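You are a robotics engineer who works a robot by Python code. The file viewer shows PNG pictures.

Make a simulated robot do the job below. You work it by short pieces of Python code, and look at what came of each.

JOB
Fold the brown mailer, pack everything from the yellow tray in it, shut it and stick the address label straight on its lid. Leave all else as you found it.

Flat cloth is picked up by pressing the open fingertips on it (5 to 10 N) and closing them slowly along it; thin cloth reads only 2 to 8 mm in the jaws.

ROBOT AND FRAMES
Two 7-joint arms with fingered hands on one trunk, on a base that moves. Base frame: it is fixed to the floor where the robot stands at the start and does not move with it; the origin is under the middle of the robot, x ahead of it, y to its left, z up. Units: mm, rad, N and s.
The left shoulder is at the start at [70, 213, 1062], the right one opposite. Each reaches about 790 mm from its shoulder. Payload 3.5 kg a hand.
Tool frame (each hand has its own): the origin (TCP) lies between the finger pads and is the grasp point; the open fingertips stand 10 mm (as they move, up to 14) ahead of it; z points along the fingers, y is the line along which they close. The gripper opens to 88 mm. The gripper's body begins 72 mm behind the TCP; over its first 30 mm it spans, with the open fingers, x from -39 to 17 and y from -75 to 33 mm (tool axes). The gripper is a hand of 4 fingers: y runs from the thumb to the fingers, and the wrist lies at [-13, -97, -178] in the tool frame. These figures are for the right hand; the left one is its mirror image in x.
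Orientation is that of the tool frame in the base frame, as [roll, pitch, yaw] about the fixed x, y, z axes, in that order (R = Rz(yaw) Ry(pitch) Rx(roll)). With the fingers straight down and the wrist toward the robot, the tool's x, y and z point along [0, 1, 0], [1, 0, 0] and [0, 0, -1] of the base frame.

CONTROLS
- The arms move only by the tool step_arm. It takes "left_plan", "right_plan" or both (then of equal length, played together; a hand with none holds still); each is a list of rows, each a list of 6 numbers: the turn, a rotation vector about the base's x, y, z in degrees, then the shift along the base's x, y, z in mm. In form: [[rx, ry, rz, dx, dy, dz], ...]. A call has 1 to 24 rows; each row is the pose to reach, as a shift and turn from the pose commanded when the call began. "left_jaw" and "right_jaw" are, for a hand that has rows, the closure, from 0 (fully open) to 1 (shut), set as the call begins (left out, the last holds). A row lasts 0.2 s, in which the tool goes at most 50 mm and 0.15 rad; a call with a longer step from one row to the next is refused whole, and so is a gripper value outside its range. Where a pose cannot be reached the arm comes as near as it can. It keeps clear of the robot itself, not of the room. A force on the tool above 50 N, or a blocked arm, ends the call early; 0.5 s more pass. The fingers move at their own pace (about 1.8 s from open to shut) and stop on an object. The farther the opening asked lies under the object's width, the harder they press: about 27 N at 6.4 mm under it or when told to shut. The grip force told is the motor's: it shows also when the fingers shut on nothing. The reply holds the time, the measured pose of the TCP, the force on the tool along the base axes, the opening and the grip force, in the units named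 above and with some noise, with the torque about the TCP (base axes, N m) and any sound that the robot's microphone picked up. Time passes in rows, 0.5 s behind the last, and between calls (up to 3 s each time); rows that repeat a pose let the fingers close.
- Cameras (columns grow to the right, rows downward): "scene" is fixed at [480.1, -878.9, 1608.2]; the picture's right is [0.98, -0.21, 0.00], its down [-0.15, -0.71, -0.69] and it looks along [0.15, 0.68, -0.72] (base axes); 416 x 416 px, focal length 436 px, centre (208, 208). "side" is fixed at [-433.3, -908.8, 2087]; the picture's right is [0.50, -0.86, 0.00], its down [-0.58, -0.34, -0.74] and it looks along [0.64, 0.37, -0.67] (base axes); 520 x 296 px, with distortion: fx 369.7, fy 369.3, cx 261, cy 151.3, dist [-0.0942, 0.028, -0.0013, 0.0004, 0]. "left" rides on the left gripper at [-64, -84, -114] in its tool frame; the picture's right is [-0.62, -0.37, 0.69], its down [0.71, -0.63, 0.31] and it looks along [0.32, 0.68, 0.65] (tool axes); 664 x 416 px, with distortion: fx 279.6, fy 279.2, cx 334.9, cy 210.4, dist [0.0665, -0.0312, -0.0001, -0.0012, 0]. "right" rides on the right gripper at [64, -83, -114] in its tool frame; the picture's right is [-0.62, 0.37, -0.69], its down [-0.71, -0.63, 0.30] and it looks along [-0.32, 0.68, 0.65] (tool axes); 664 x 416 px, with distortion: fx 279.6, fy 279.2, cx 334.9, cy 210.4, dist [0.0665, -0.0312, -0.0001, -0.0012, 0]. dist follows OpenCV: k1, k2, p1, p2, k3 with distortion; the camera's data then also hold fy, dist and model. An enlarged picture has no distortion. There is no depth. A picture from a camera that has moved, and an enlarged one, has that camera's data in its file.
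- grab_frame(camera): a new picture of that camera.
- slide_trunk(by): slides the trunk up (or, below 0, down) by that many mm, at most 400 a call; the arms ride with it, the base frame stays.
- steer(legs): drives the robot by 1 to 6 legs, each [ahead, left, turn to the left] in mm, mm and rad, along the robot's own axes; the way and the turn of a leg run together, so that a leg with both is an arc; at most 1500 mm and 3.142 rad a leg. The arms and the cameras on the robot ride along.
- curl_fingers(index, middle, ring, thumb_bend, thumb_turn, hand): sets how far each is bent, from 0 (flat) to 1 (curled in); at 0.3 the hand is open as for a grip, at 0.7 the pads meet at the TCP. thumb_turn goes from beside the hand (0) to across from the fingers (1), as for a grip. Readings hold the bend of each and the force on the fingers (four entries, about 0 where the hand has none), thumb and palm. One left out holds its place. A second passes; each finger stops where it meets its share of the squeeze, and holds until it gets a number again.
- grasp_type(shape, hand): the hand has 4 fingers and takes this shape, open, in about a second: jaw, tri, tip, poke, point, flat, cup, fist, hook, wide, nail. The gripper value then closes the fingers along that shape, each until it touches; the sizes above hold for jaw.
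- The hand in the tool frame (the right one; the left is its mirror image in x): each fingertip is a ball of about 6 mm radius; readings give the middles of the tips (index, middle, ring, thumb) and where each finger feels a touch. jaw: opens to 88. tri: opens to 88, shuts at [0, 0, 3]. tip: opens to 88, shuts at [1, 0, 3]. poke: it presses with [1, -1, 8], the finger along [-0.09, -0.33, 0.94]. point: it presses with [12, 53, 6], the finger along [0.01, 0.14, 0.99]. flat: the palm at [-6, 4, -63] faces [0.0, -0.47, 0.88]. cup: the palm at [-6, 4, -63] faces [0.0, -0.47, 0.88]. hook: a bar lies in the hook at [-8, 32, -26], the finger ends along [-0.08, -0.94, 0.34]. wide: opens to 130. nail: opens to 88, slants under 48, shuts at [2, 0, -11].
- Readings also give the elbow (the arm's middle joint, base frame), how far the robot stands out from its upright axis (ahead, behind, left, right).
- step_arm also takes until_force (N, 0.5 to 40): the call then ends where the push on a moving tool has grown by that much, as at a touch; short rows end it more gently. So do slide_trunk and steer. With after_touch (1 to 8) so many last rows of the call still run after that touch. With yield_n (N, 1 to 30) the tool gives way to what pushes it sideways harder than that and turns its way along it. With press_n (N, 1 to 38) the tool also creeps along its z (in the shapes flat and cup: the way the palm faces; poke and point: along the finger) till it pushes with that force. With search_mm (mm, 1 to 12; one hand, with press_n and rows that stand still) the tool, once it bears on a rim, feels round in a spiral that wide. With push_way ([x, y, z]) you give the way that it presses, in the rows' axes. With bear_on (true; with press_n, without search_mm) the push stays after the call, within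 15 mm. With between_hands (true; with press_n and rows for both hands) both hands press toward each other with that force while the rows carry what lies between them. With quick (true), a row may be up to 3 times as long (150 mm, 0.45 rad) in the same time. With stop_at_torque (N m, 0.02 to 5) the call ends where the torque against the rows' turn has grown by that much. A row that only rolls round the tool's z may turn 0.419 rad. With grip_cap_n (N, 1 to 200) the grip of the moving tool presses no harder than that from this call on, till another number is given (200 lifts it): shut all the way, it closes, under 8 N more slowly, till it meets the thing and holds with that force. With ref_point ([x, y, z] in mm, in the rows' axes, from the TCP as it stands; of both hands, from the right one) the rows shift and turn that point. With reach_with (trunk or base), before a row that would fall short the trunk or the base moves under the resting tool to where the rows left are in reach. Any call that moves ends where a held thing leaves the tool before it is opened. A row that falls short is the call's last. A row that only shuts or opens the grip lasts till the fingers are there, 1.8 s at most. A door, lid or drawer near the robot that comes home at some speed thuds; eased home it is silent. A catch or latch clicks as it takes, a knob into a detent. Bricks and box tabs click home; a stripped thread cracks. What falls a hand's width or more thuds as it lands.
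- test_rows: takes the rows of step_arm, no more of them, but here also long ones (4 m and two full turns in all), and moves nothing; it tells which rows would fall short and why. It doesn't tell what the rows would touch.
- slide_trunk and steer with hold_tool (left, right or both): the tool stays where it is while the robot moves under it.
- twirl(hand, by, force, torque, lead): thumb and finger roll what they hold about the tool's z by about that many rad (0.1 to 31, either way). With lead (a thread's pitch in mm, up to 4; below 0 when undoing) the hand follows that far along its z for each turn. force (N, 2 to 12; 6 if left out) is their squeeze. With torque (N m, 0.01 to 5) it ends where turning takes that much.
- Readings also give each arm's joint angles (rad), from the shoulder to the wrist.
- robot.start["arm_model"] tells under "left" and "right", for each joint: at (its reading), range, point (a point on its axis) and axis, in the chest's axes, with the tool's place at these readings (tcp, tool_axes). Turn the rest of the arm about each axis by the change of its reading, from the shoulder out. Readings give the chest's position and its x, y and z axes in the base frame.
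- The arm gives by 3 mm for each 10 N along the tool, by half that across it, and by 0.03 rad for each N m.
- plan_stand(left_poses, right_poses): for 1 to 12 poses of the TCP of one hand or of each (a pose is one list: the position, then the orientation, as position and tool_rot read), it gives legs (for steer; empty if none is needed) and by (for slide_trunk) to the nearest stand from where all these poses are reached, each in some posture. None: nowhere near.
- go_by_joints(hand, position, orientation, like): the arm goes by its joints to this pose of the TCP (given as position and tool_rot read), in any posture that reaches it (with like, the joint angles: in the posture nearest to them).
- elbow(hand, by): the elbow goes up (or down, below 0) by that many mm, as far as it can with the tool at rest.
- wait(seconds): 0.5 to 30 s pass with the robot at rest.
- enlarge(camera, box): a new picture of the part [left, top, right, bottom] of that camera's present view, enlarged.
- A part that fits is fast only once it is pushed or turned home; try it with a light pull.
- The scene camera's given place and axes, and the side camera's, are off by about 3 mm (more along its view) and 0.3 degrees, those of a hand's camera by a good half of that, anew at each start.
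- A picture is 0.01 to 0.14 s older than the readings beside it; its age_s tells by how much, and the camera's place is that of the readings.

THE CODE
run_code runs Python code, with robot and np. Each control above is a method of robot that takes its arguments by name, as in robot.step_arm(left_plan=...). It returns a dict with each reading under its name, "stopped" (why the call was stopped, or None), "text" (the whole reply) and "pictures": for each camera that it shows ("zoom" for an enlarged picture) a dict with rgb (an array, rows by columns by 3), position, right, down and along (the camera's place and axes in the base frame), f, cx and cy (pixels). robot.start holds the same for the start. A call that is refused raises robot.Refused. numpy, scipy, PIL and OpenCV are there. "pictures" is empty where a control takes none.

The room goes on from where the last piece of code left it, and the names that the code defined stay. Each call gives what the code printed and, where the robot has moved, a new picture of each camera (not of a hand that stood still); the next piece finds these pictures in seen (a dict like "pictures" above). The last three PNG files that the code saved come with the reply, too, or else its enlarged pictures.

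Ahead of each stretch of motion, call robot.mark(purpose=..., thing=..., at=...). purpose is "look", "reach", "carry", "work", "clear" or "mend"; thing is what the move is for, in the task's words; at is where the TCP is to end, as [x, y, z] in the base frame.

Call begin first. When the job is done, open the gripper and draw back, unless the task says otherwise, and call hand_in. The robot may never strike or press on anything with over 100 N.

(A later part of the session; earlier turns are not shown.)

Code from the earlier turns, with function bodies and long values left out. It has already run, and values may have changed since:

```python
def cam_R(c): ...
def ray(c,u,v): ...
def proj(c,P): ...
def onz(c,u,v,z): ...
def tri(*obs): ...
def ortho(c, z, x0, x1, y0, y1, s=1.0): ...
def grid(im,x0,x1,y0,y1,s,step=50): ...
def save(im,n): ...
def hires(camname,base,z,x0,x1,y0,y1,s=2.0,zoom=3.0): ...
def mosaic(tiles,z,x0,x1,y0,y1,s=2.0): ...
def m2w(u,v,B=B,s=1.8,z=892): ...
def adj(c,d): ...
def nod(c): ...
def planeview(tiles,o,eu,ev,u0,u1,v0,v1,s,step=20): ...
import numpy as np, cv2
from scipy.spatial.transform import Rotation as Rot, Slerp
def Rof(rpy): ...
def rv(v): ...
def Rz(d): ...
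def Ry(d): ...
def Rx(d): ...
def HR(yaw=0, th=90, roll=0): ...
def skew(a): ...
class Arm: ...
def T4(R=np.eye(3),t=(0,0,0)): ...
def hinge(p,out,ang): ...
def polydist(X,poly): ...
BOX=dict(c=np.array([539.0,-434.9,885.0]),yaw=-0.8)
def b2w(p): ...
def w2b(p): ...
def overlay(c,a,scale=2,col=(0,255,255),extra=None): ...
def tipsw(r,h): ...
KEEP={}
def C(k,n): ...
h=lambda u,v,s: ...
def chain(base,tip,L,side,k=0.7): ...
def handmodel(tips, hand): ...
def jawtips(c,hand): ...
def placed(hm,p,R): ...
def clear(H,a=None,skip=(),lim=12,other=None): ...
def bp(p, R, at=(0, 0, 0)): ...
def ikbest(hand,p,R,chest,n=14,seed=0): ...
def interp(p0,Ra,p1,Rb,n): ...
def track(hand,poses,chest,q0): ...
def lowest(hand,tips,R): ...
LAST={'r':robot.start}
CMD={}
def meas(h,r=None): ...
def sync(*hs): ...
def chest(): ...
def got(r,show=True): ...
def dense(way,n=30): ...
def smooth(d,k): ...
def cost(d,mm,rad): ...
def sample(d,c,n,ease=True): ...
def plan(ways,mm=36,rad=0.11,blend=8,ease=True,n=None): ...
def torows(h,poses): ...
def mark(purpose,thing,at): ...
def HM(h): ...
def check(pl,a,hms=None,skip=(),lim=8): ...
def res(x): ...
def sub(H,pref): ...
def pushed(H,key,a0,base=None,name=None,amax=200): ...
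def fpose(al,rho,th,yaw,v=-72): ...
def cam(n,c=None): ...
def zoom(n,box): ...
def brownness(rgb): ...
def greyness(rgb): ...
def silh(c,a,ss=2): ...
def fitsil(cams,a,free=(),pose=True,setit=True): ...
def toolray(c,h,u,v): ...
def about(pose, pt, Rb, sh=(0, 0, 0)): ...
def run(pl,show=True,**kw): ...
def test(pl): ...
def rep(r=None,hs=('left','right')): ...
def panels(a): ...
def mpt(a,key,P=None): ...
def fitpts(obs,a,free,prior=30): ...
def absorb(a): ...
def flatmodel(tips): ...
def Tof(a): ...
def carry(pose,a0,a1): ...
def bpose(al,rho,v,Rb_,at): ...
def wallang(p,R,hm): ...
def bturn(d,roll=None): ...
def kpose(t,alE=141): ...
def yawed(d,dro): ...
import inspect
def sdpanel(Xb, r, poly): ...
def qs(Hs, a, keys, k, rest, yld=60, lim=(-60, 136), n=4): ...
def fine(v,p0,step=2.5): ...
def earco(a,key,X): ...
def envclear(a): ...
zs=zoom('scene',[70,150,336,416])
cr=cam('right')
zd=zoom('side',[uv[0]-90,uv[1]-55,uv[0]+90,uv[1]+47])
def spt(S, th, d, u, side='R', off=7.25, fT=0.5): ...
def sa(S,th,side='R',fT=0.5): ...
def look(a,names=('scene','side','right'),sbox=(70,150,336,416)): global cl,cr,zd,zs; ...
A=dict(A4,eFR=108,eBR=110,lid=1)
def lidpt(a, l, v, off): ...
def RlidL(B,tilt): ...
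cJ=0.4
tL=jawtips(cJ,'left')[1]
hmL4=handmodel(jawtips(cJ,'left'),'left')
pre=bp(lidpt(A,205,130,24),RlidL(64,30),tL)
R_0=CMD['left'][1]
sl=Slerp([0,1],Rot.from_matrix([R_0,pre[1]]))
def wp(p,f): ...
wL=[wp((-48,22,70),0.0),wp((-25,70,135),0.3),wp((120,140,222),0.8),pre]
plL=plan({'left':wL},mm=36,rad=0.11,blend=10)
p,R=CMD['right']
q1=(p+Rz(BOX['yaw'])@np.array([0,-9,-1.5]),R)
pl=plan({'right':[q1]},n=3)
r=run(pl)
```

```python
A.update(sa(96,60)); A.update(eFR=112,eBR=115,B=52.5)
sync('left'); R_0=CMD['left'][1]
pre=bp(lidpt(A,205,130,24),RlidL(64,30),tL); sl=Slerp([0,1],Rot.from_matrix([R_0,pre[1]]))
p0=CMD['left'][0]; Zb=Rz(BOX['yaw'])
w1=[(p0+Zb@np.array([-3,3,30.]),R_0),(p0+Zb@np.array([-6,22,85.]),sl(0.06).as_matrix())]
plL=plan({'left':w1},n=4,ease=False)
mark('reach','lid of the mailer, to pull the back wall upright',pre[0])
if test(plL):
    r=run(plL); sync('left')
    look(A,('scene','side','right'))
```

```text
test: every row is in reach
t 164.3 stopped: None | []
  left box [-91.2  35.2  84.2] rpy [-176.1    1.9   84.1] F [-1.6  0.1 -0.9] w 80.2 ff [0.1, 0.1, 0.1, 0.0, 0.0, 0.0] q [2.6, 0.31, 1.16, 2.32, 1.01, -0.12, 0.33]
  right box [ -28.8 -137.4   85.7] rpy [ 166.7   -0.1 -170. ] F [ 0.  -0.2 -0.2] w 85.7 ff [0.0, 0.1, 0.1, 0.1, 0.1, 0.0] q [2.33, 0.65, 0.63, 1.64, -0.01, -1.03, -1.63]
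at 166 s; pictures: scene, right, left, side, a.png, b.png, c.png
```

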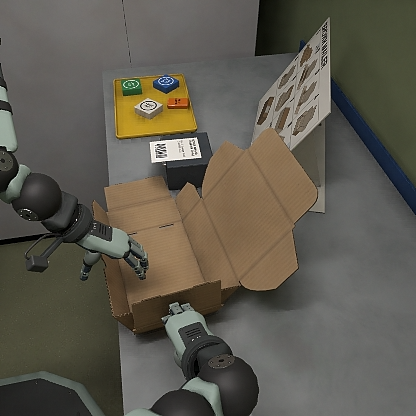

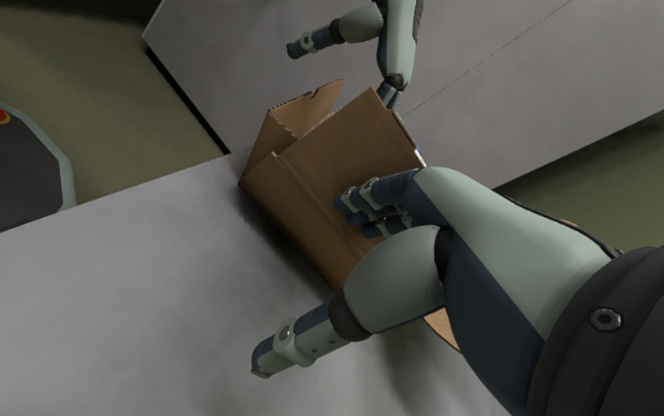

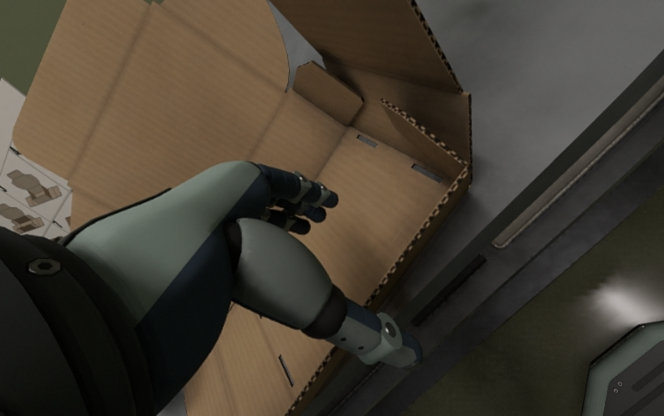

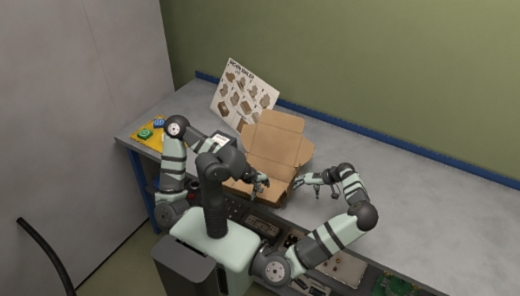

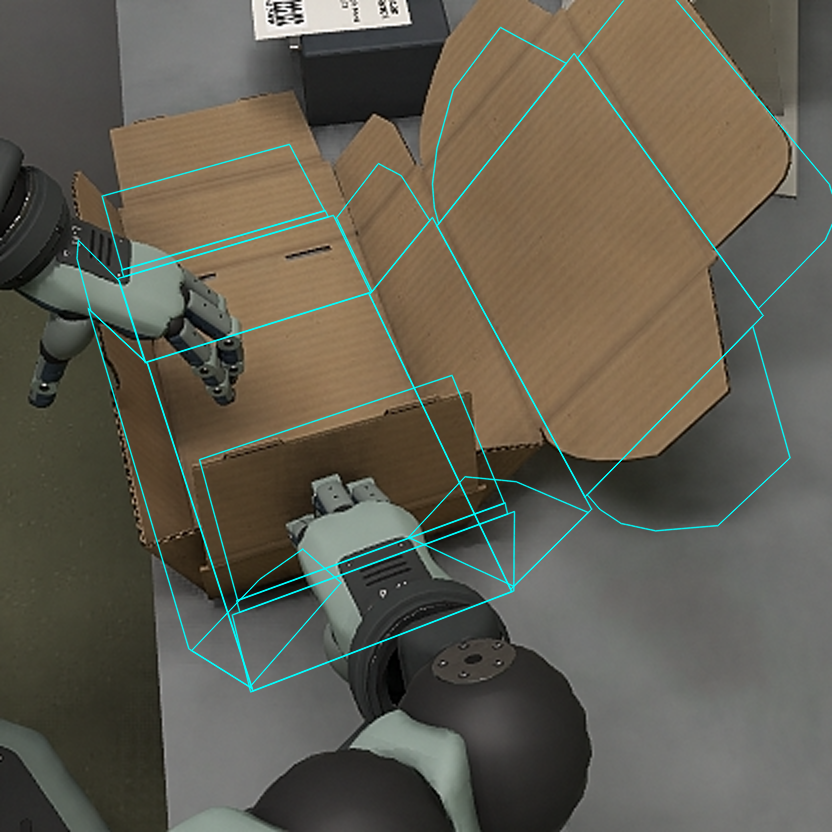

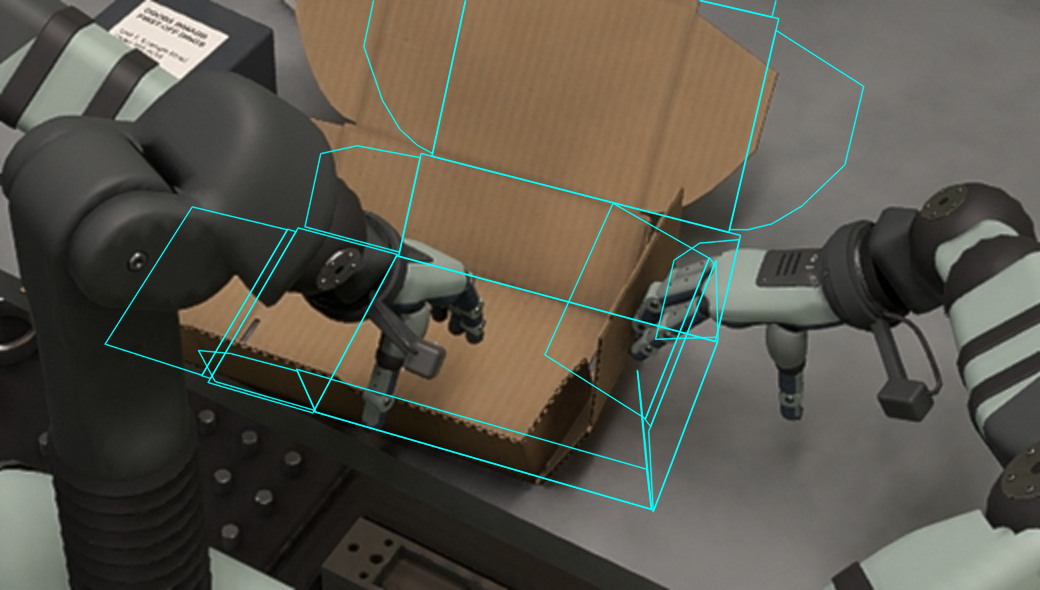

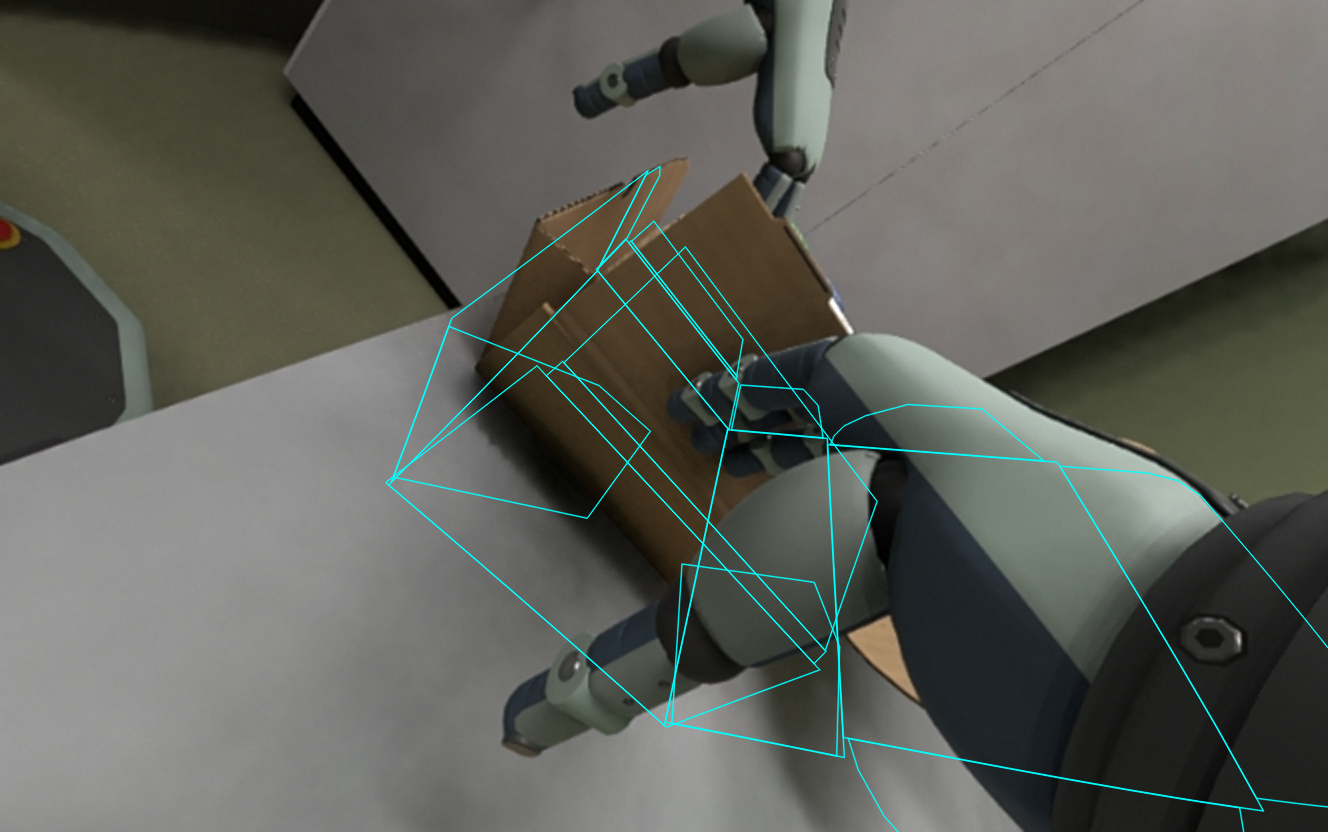

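```python
print(r['text'][-300:])
cl=cam('left')
ob=[(zs,2,(729,391),('dR',5)),(zs,2,(659,455),('dR',4)),(zs,2,(375,114),('eBL',2)),(zs,2,(308,252),'LB'),
    (zs,2,(110,130),('IL',3)),(zs,2,(295,92),('IL',2)),(zs,2,(192,465),('IR',3)),(zs,2,(470,393),('IR',2)),(zs,2,(141,544),('F',3)),(zs,2,(209,598),('SR',0)),(zs,2,(710,268),('lid',3)),
    (zd,2,(778,74),('dR',5)),(zd,2,(683,188),('IR',2)),(zd,2,(523,442),('F',3)),(zd,2,(539,485),('SR',0)),(zd,2,(250,331),'LF'),
    (cr,2,(743,174),('IR',3)),(cr,2,(547,303),('SR',3)),(cr,2,(537,220),('F',3)),(cr,2,(476,368),('SR',0)),(cl,1,(367,141),'RB'),(cl,1,(426,173),'RF'),(cl,1,(285,370),'LF'),(cl,1,(383,99),('eFR',2)),(cl,1,(363,99),('eBR',1))]
A5=fitpts(ob,dict(A,tv=70,tu=-10,**sa(65,35)),['tu','tv','rz','B','F','SR','TR','IR','SL','eFR','eBR'],prior=60)
print(envclear(A5)); print(b2w(panels(A5)['IL']))
z3=zoom('scene',[130,115,240,225]); save(overlay(zs,A5,2),'a.png')
old=C('scene_label','scene') if 'scene_label' in KEEP else None
ob_=ortho(old,954,500,700,-170,0,3) if False else None
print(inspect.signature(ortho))
v0=planeview([old],(0,0,954),(0,-1,0),(-1,0,0),0,170,-700,-500,3,step=0); v1=planeview([z3],(0,0,954),(0,-1,0),(-1,0,0),0,170,-700,-500,3,step=0)
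save(np.hstack([v0,v1]),'b.png'); save(overlay(cl,A5,2),'c.png')
```

```text
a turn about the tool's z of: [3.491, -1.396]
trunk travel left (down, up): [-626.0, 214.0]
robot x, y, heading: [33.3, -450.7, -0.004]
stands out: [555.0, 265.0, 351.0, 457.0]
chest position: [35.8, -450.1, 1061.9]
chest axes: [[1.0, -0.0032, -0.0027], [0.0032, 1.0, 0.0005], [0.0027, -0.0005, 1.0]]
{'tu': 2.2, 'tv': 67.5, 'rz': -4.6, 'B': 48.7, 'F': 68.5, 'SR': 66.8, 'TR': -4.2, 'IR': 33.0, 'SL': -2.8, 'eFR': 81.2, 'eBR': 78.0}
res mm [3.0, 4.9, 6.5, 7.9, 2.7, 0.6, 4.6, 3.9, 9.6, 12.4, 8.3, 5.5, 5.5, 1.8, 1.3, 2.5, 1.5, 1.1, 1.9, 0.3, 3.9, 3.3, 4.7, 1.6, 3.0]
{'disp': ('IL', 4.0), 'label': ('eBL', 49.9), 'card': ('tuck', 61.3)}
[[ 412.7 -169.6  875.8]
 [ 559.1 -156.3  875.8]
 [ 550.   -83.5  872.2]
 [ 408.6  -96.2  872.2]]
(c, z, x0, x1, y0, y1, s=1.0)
at 169 s; pictures: a.png, b.png, c.png
```

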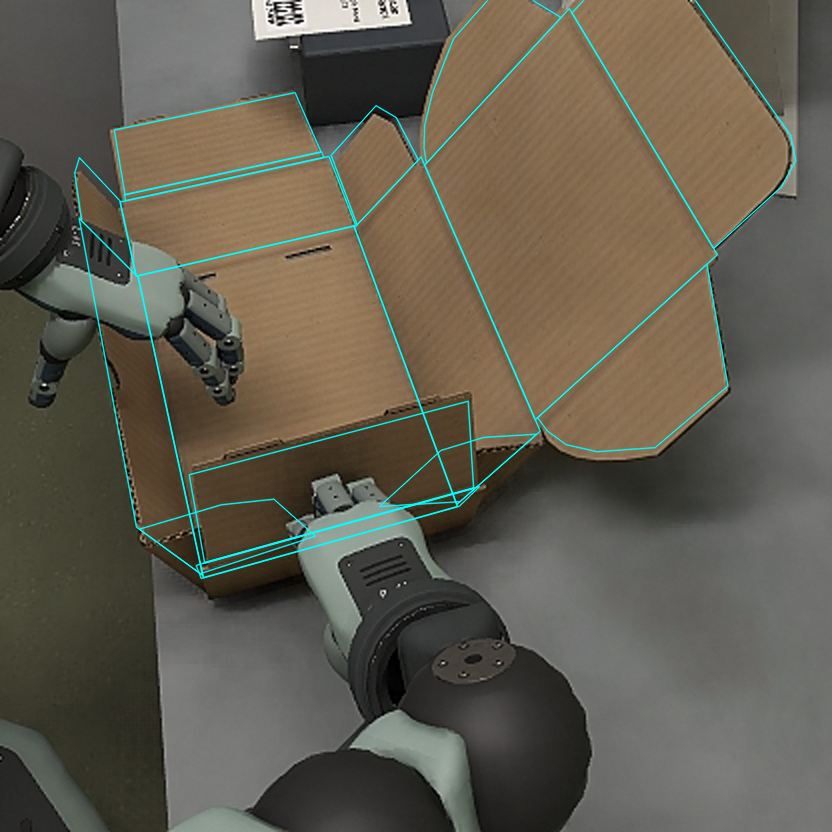

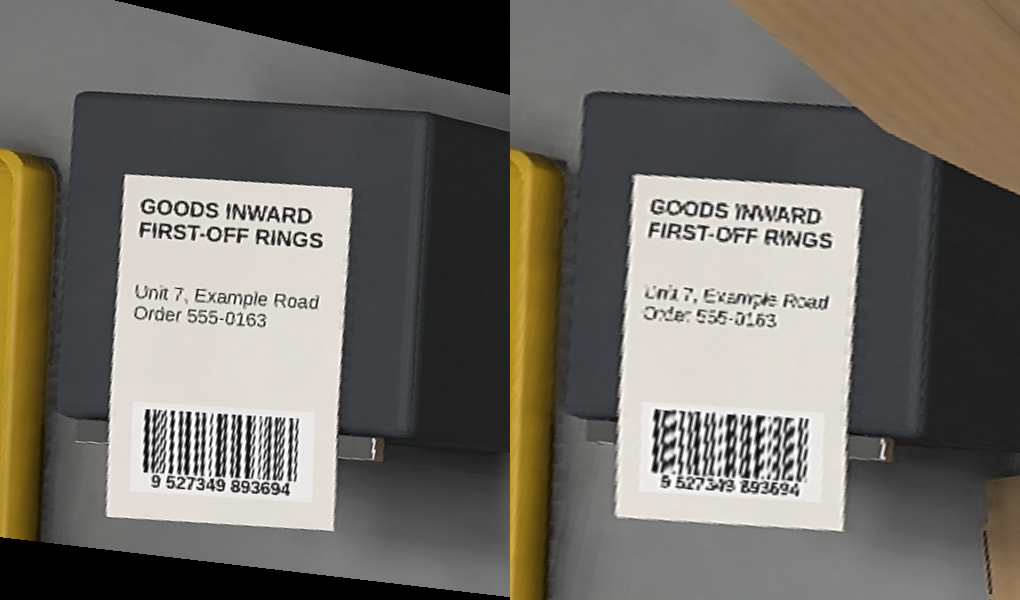

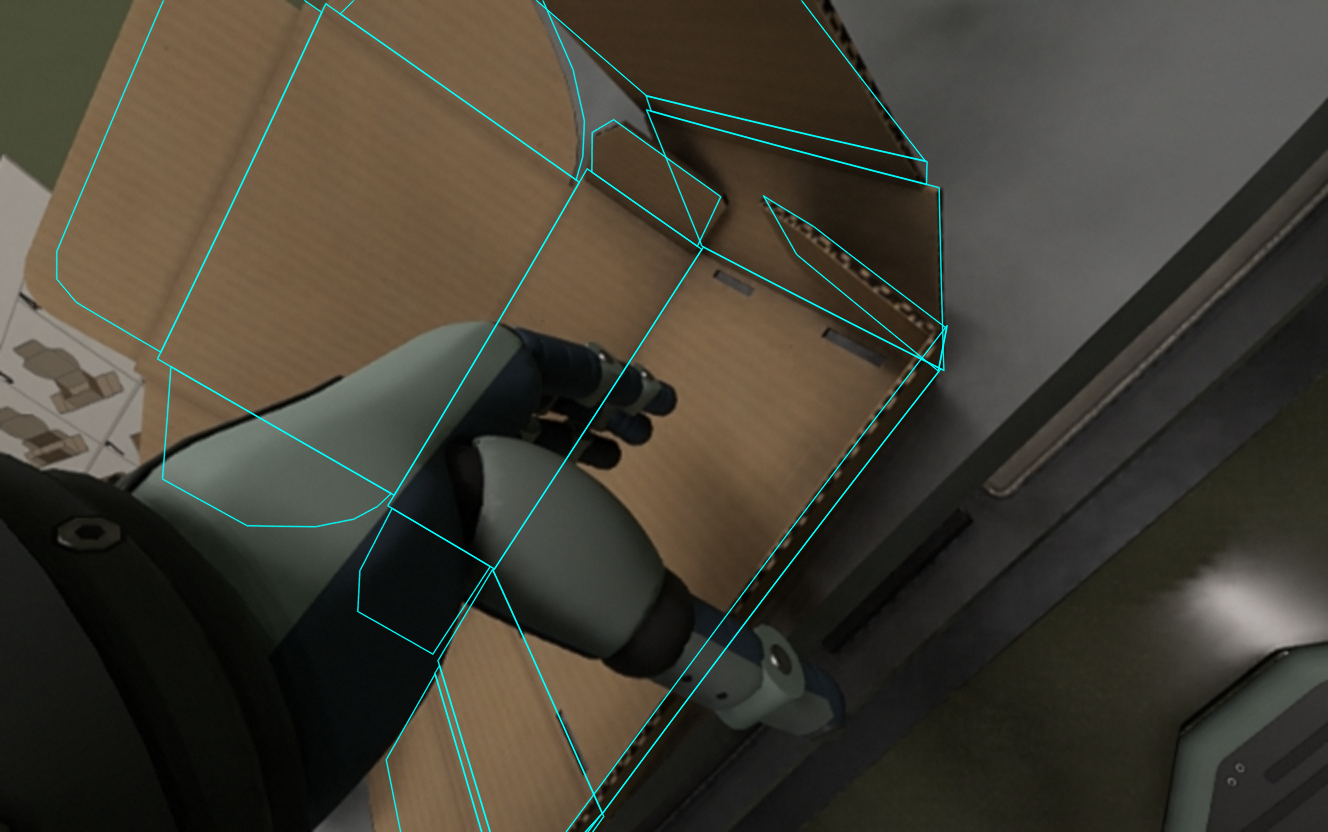

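```python
zs=zoom('scene',(70,150,336,416)); cr=cam('right'); cl=cam('left')
q=proj(cam('side'),b2w((0,67,60)))[0]; zd=zoom('side',[q[0]-80,q[1]-48,q[0]+80,q[1]+43])
save(cv2.resize(zs['rgb'],None,fx=2,fy=2,interpolation=cv2.INTER_CUBIC),'a.png'); save(overlay(zd,A5,2),'b.png'); save(overlay(cr,A5,2),'c.png')
```

```text
at 172 s; pictures: a.png, b.png, c.png
```

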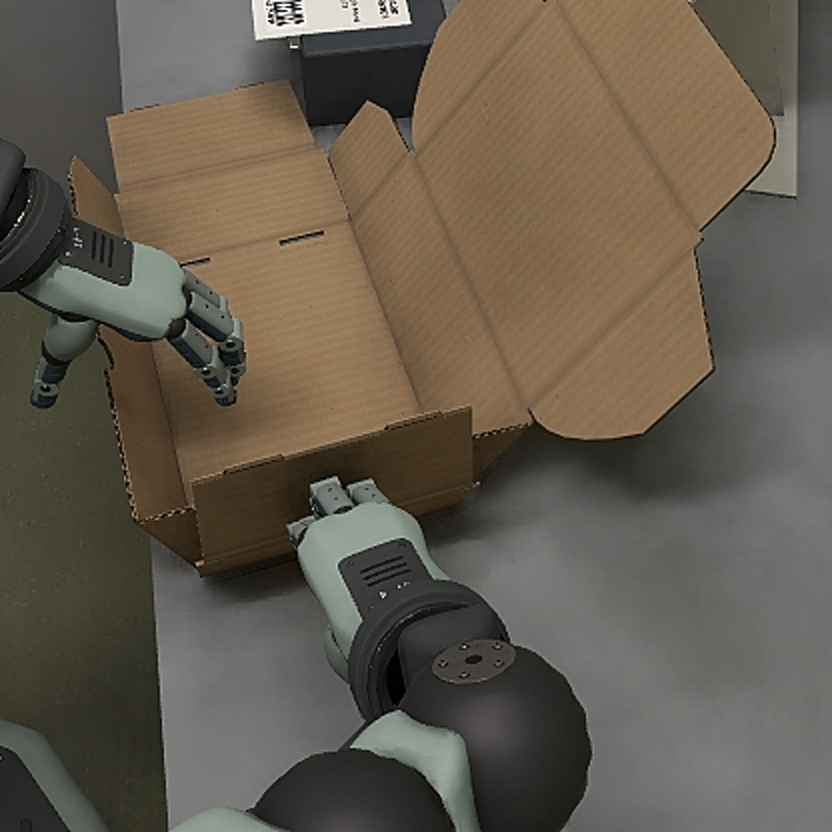

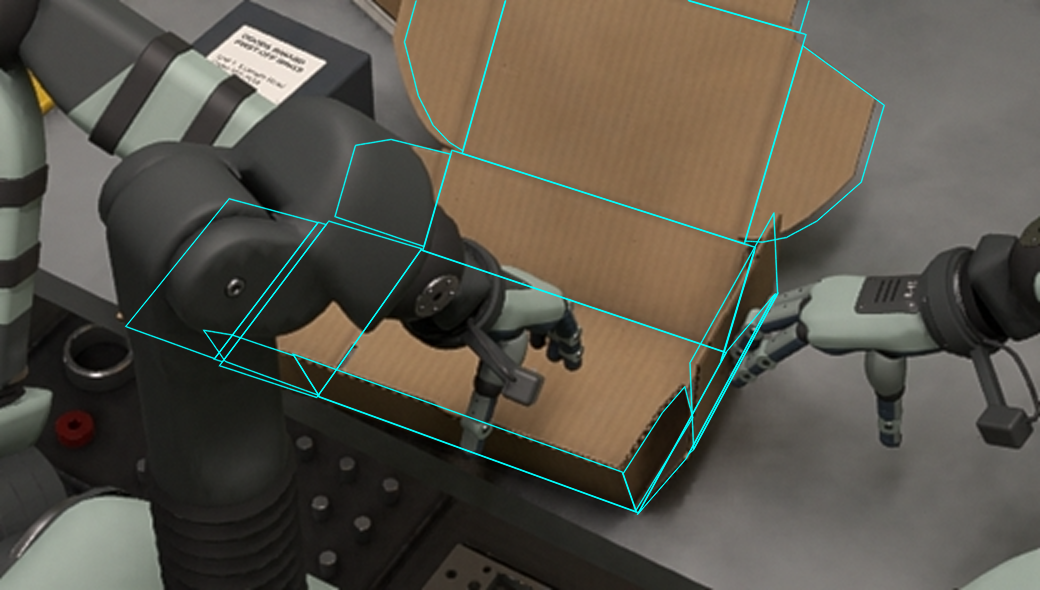

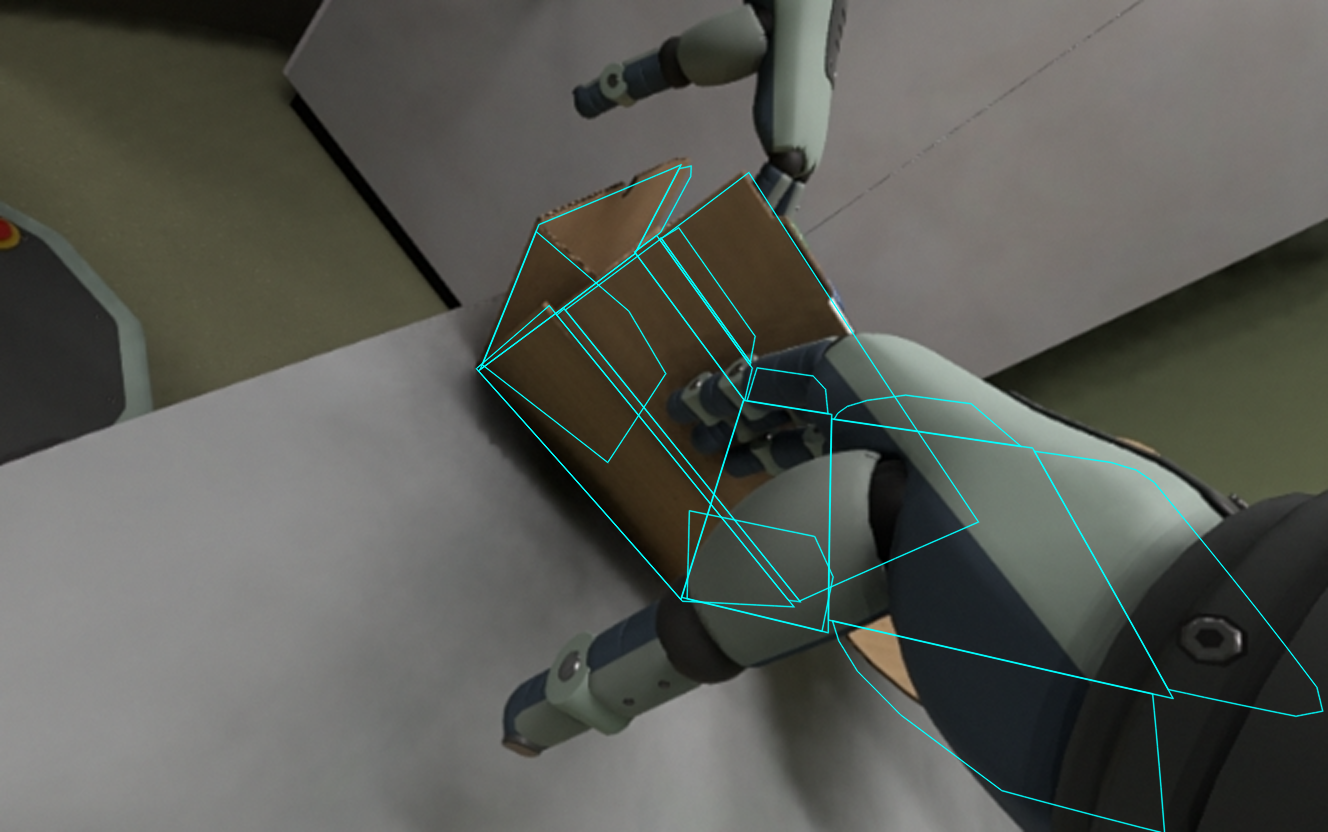

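```python
ob=[(zs,2,(714,368),('dR',5)),(zs,2,(645,434),('dR',4)),(zs,2,(368,100),('eBL',2)),(zs,2,(302,238),'LB'),
    (zs,2,(106,118),('IL',3)),(zs,2,(289,81),('IL',2)),(zs,2,(192,481),('IR',3)),(zs,2,(470,406),('IR',2)),(zs,2,(134,520),('F',3)),(zs,2,(201,576),('SR',0)),(zs,2,(696,245),('lid',3)),(zs,2,(478,484),('SR',2)),
    (zd,2,(874,99),('dR',5)),(zd,2,(780,214),('IR',2)),(zd,2,(622,469),('F',3)),(zd,2,(638,513),('SR',0)),(zd,2,(348,356),'LF'),
    (cr,2,(743,174),('IR',3)),(cr,2,(547,303),('SR',3)),(cr,2,(537,220),('F',3)),(cr,2,(476,368),('SR',0)),(cl,1,(367,141),'RB'),(cl,1,(426,173),'RF'),(cl,1,(285,370),'LF'),(cl,1,(383,99),('eFR',2)),(cl,1,(363,99),('eBR',1))]
A5=fitpts(ob,dict(A,tv=70,tu=0,rz=-4,**sa(65,30)),['tu','tv','rz','B','F','SR','TR','IR','SL','eFR','eBR','rx','tw'],prior=30)
print(envclear(A5)); print(b2w(panels(A5)['IL']))
save(overlay(zs,A5,2),'a.png'); save(overlay(cl,A5,2),'c.png')
r=got(robot.wait(seconds=0.5)) if False else None
```

```text
{'tu': 1.3, 'tv': 70.4, 'rz': -4.1, 'B': 51.6, 'F': 68.2, 'SR': 65.1, 'TR': 4.0, 'IR': 21.8, 'SL': 0.9, 'eFR': 79.4, 'eBR': 74.8, 'rx': -0.0, 'tw': 0.4}
res mm [3.2, 2.1, 0.9, 0.4, 0.6, 0.9, 0.8, 0.4, 1.9, 1.2, 2.5, 0.2, 1.9, 0.6, 2.2, 2.5, 4.4, 1.3, 1.3, 1.5, 1.7, 1.9, 1.1, 0.9, 1.5, 0.4]
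{'disp': ('IL', -1.0), 'label': ('eBL', 45.9), 'card': ('tuck', 77.3)}
[[ 409.7 -167.6  881.5]
 [ 556.  -153.1  881.5]
 [ 546.2  -80.2  882.7]
 [ 404.9  -94.2  882.7]]
at 172 s; pictures: a.png, c.png
```

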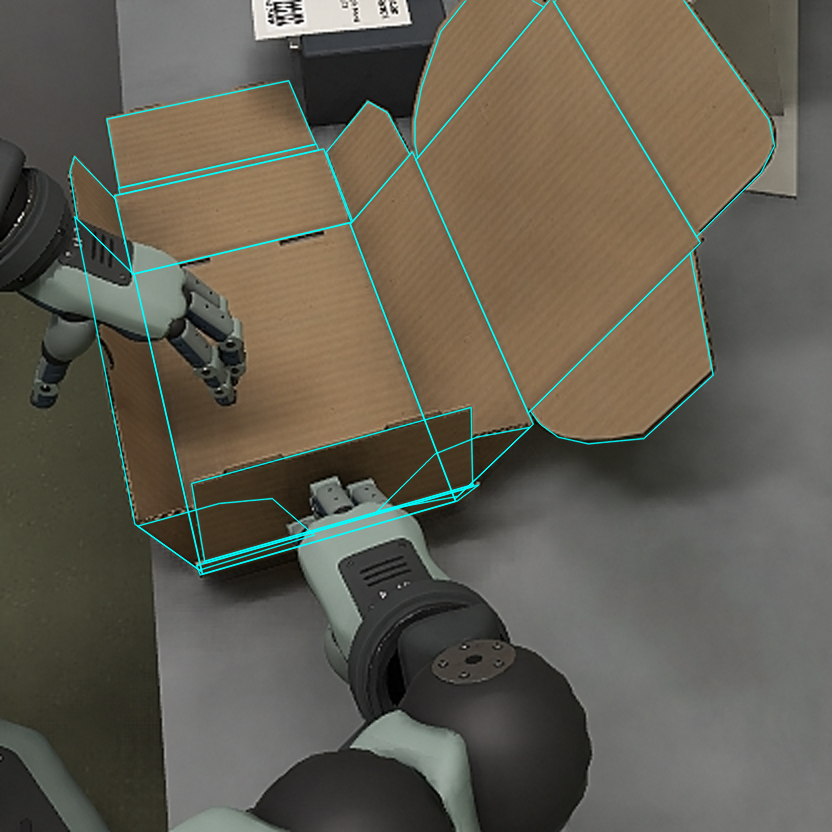

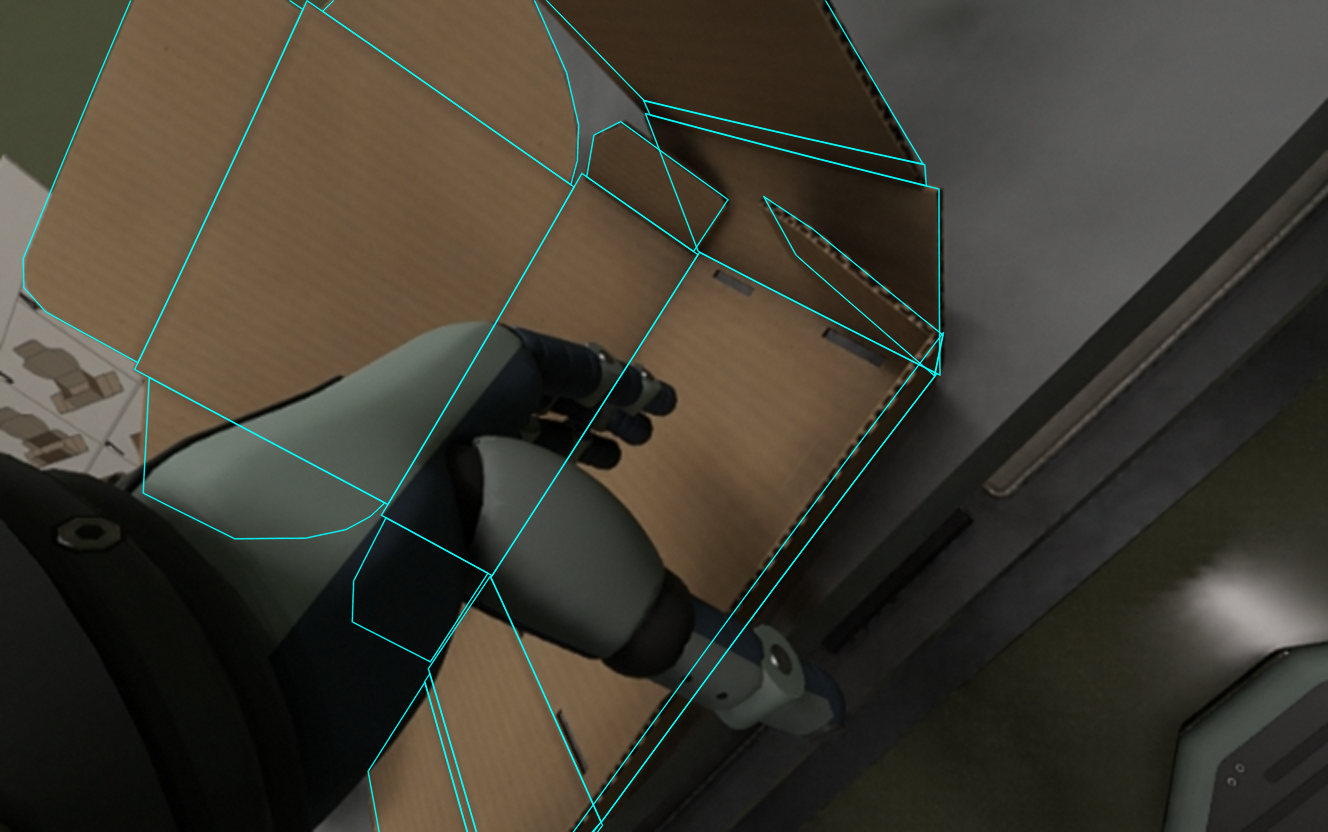

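```python
A=absorb(dict(A5)); A.update(rx=0,tw=0,SL=0); A.update(sa(65,26)); print(A)
print(w2b(tipsw(LAST['r'],'left')),w2b(tipsw(LAST['r'],'right')))
for yw,th,v in [(-9,92,8),(-9,98,8),(-12,102,5),(-15,96,5),(-9,105,5)]:
    q=bp((-93,v,44),HR(yw,th)); tr=track('left',plan({'left':[q]})['left'],chest(),LAST['r']['left_joint angles']); print(yw,th,v,tr[-1][0],round(tr[-1][1],1),round(tr[-1][3],2),end=' '); test({'left':[q]})
```

```text
BOX {'c': array([ 502.5, -359. ,  881. ]), 'yaw': np.float64(5.6687239103518134)}
{'F': 68.2, 'B': 51.6, 'eBR': 74.8, 'eFR': 79.4, 'SR': 65, 'lid': 1, 'dR': 2, 'TR': 13.0, 'IR': 13.0, 'SL': 0, 'rx': 0, 'tw': 0}
[[ -43.   -57.3   78.9]
 [ -39.2  -43.5   77.4]
 [ -35.8  -29.    80.8]
 [-138.8  -32.    87.3]] [[ -25.3 -161.1   95.9]
 [  -9.2 -160.3   93.9]
 [   4.5 -158.9   96. ]
 [ -11.  -258.4   73.1]]
-9 92 8 [2.5 0.4 1.1 2.5 1.1 0.1 0.4] 0.0 0.03 test: every row is in reach
-9 98 8 [ 2.5  0.4  1.1  2.4  1.  -0.1  0.3] 0.0 0.11 test: every row is in reach
-12 102 5 [ 2.5  0.4  1.1  2.3  1.  -0.1  0.2] 0.0 0.17 test: every row is in reach
-15 96 5 [2.5 0.4 1.1 2.4 1.  0.  0.2] 0.0 0.09 test: every row is in reach
-9 105 5 [ 2.5  0.4  1.1  2.3  1.  -0.2  0.2] 0.0 0.22 test: every row is in reach
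at 174 s; pictures: scene, side
```

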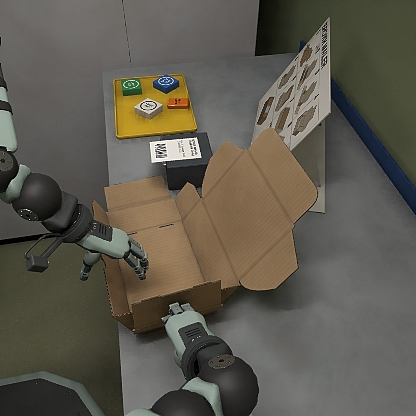

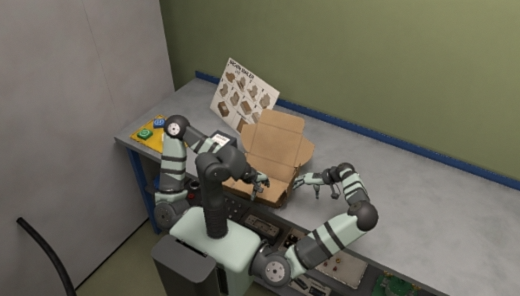

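```python
cR=0.45; tjR=jawtips(cR,'right')[1]; hmR45=handmodel(jawtips(cR,'right'),'right')
pinL=bp((-92,10,45),HR(-9,94))
vL=plan({'left':[pinL]},n=6)['left']
tgR=bp(spt(62,26,50,-20)+[0,-80-14,0],HR(90,60),tjR)
vR=plan({'right':[tgR]},n=8)['right']
pl={'left':vL+[pinL]*9,'right':vR+[tgR]*7}
check(pl,A,{'left':handmodel(jawtips(0.2,'left'),'left'),'right':hmR45},lim=6)
mark('mend','front wall of the mailer, to draw it back from the dispenser',pinL[0])
if test(pl):
    r=run(pl,left_jaw=1.0,right_jaw=cR); print(r['left_grasp_force'])
    if r['left_grasp_force']<10: r=got(robot.step_arm(left_plan=[[0]*6],left_jaw=1.0))
    look(A,('scene','side','left'))
```

```text
left 15 rows; ik err 0.0 margin 0.06 q end [2.5 0.4 1.1 2.5 1.1 0.  0.4]
right 15 rows; ik err 0.0 margin 0.63 q end [ 2.3  1.   0.7  1.6 -0.1 -1.2 -1.6]
test: every row is in reach
t 178.8 stopped: None | []
  left box [-92.8  10.   43.5] rpy [-176.2   -0.1   86.8] F [0.5 0.3 2.8] w 3.3 ff [13.6, 9.8, 1.9, 0.0, 22.8, 0.0] q [2.55, 0.38, 1.07, 2.47, 1.05, 0.04, 0.38]
  right box [ -25.5 -286.4  108.6] rpy [ 149.9   -0.2 -174.2] F [-0.8 -0.3  0.4] w 47.9 ff [0.0, 0.1, 0.0, 0.1, 0.0, 0.0] q [2.24, 0.98, 0.71, 1.57, -0.07, -1.22, -1.64]
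26.8
at 179 s; pictures: scene, right, left, side, a.png, b.png, c.png
```

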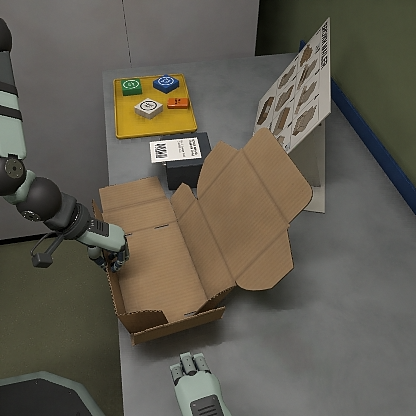

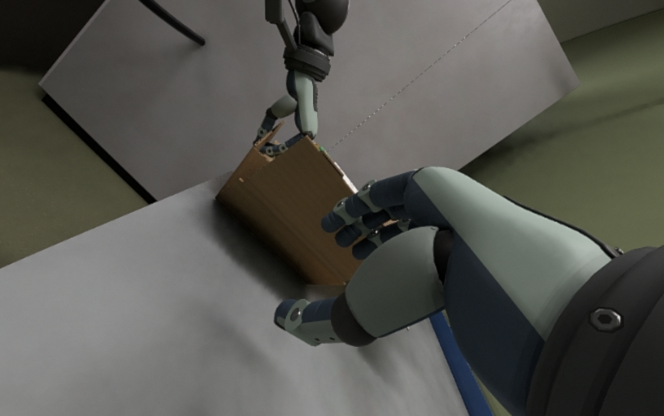

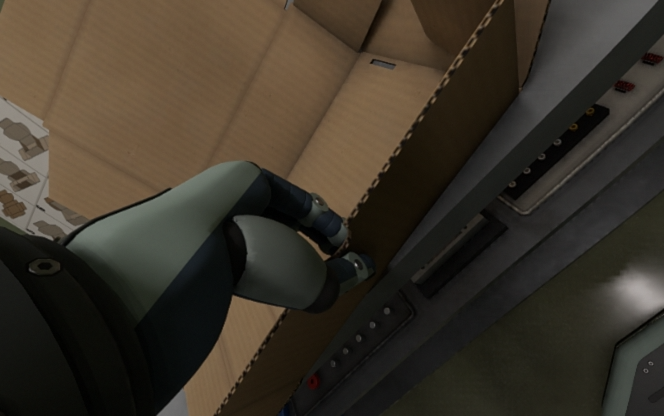

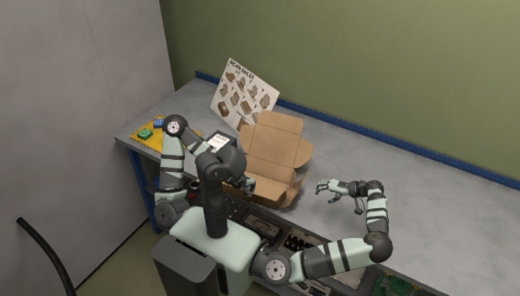

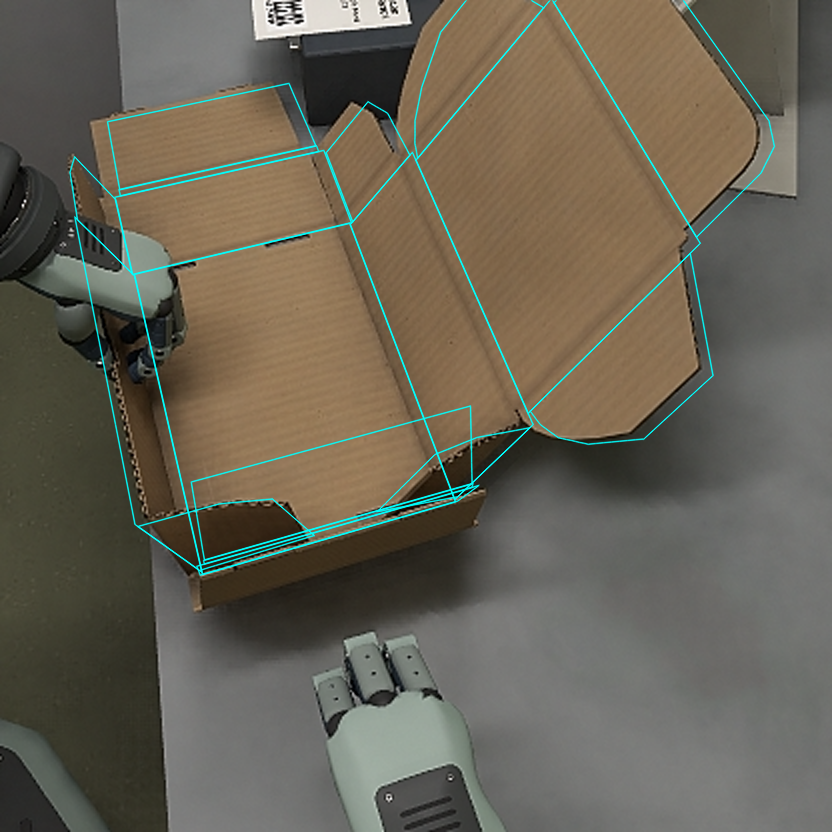

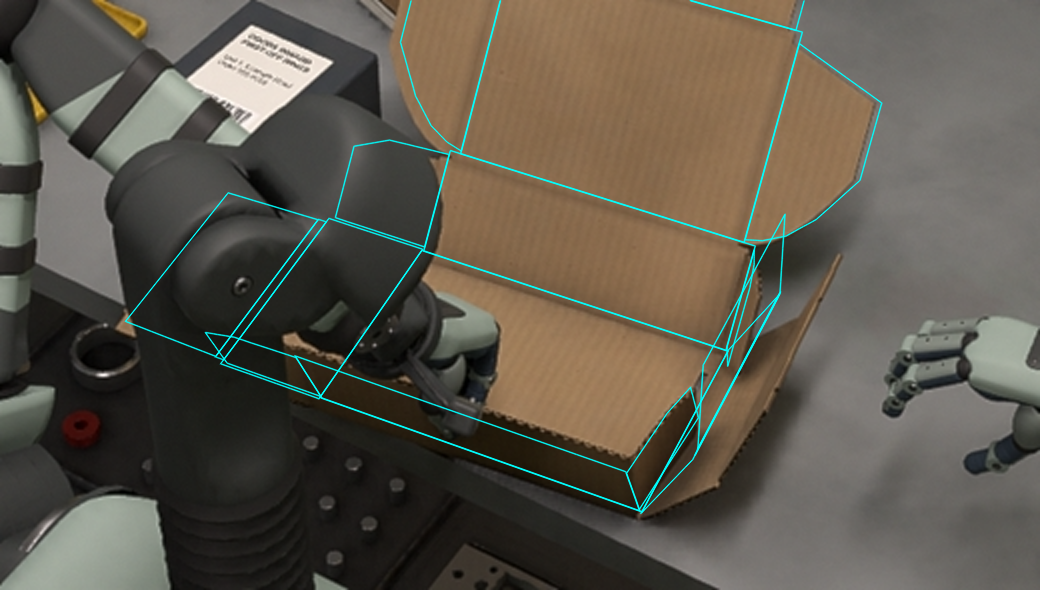

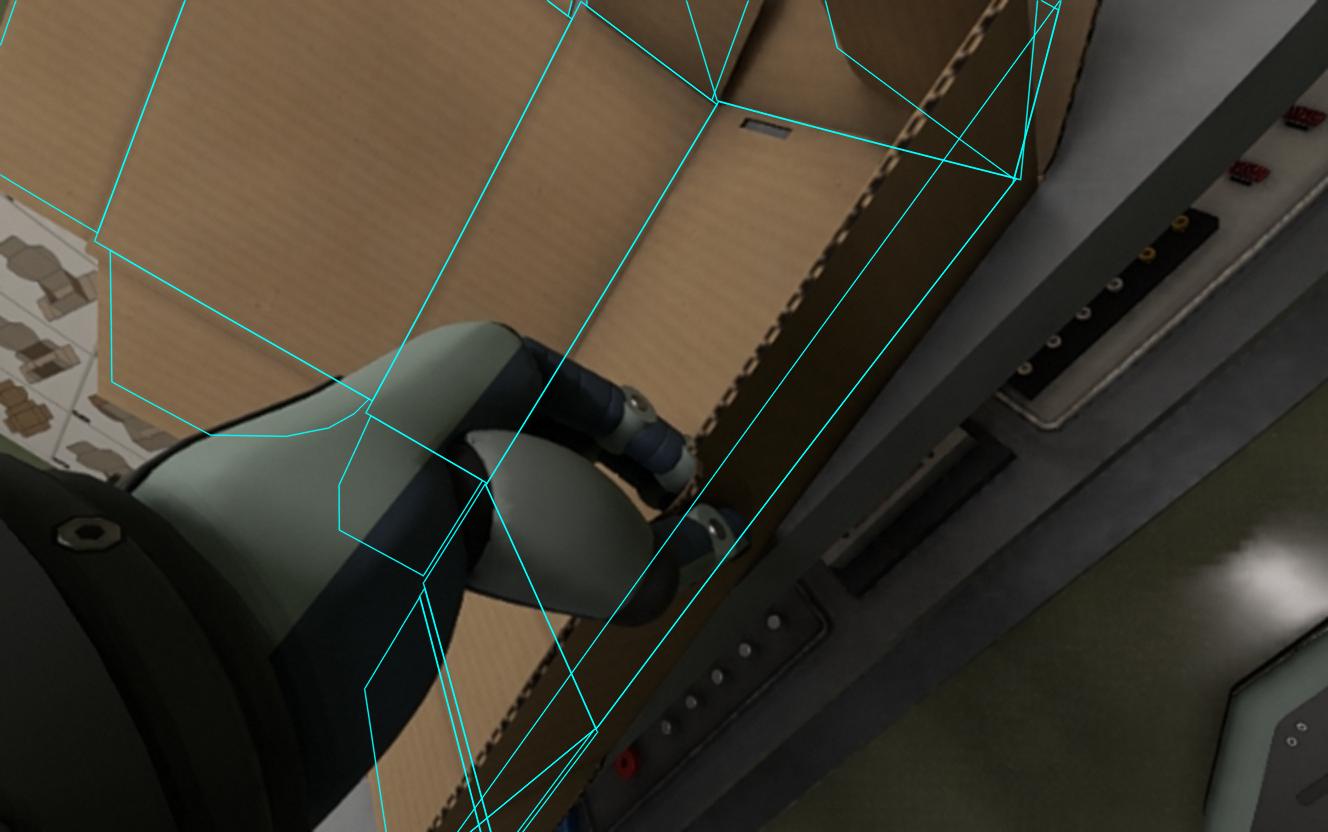

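```python
Zb=Rz(BOX['yaw']); pL,RL=CMD['left']; pR,RR=CMD['right']
wL=[(pL+Zb@np.array([0,-40,2.]),Rz(-2)@RL),(pL+Zb@np.array([14,-76,1.]),Rz(-3)@Ry(3)@RL)]
wR=[(pR+Zb@np.array([12,-30,-14.]),RR)]
pl=plan({'left':wL,'right':wR},n=7)
mark('mend','mailer, drawn away from the dispenser',wL[-1][0])
if test(pl):
    r=run(pl)
    a_=dict(A,tv=-76,tu=2,F=80,**sa(45,20)); look(a_,('scene','side','right'))
```

```text
test: every row is in reach
t 180.8 stopped: None | []
  left box [-76.7 -67.8  44.4] rpy [-173.1    0.    84. ] F [-0.8  0.2  0.5] w 3.0 ff [16.3, 5.5, 0.6, 0.0, 22.2, 0.1] q [2.48, 0.17, 1.12, 2.2, 1.0, -0.06, 0.32]
  right box [ -14.7 -317.    93.9] rpy [ 149.9   -0.3 -174.1] F [-0.1  0.7  1.1] w 47.9 ff [0.1, 0.0, 0.0, 0.1, 0.0, 0.1] q [2.17, 0.97, 0.71, 1.44, -0.1, -1.32, -1.66]
at 181 s; pictures: scene, right, left, side, a.png, b.png, c.png
```

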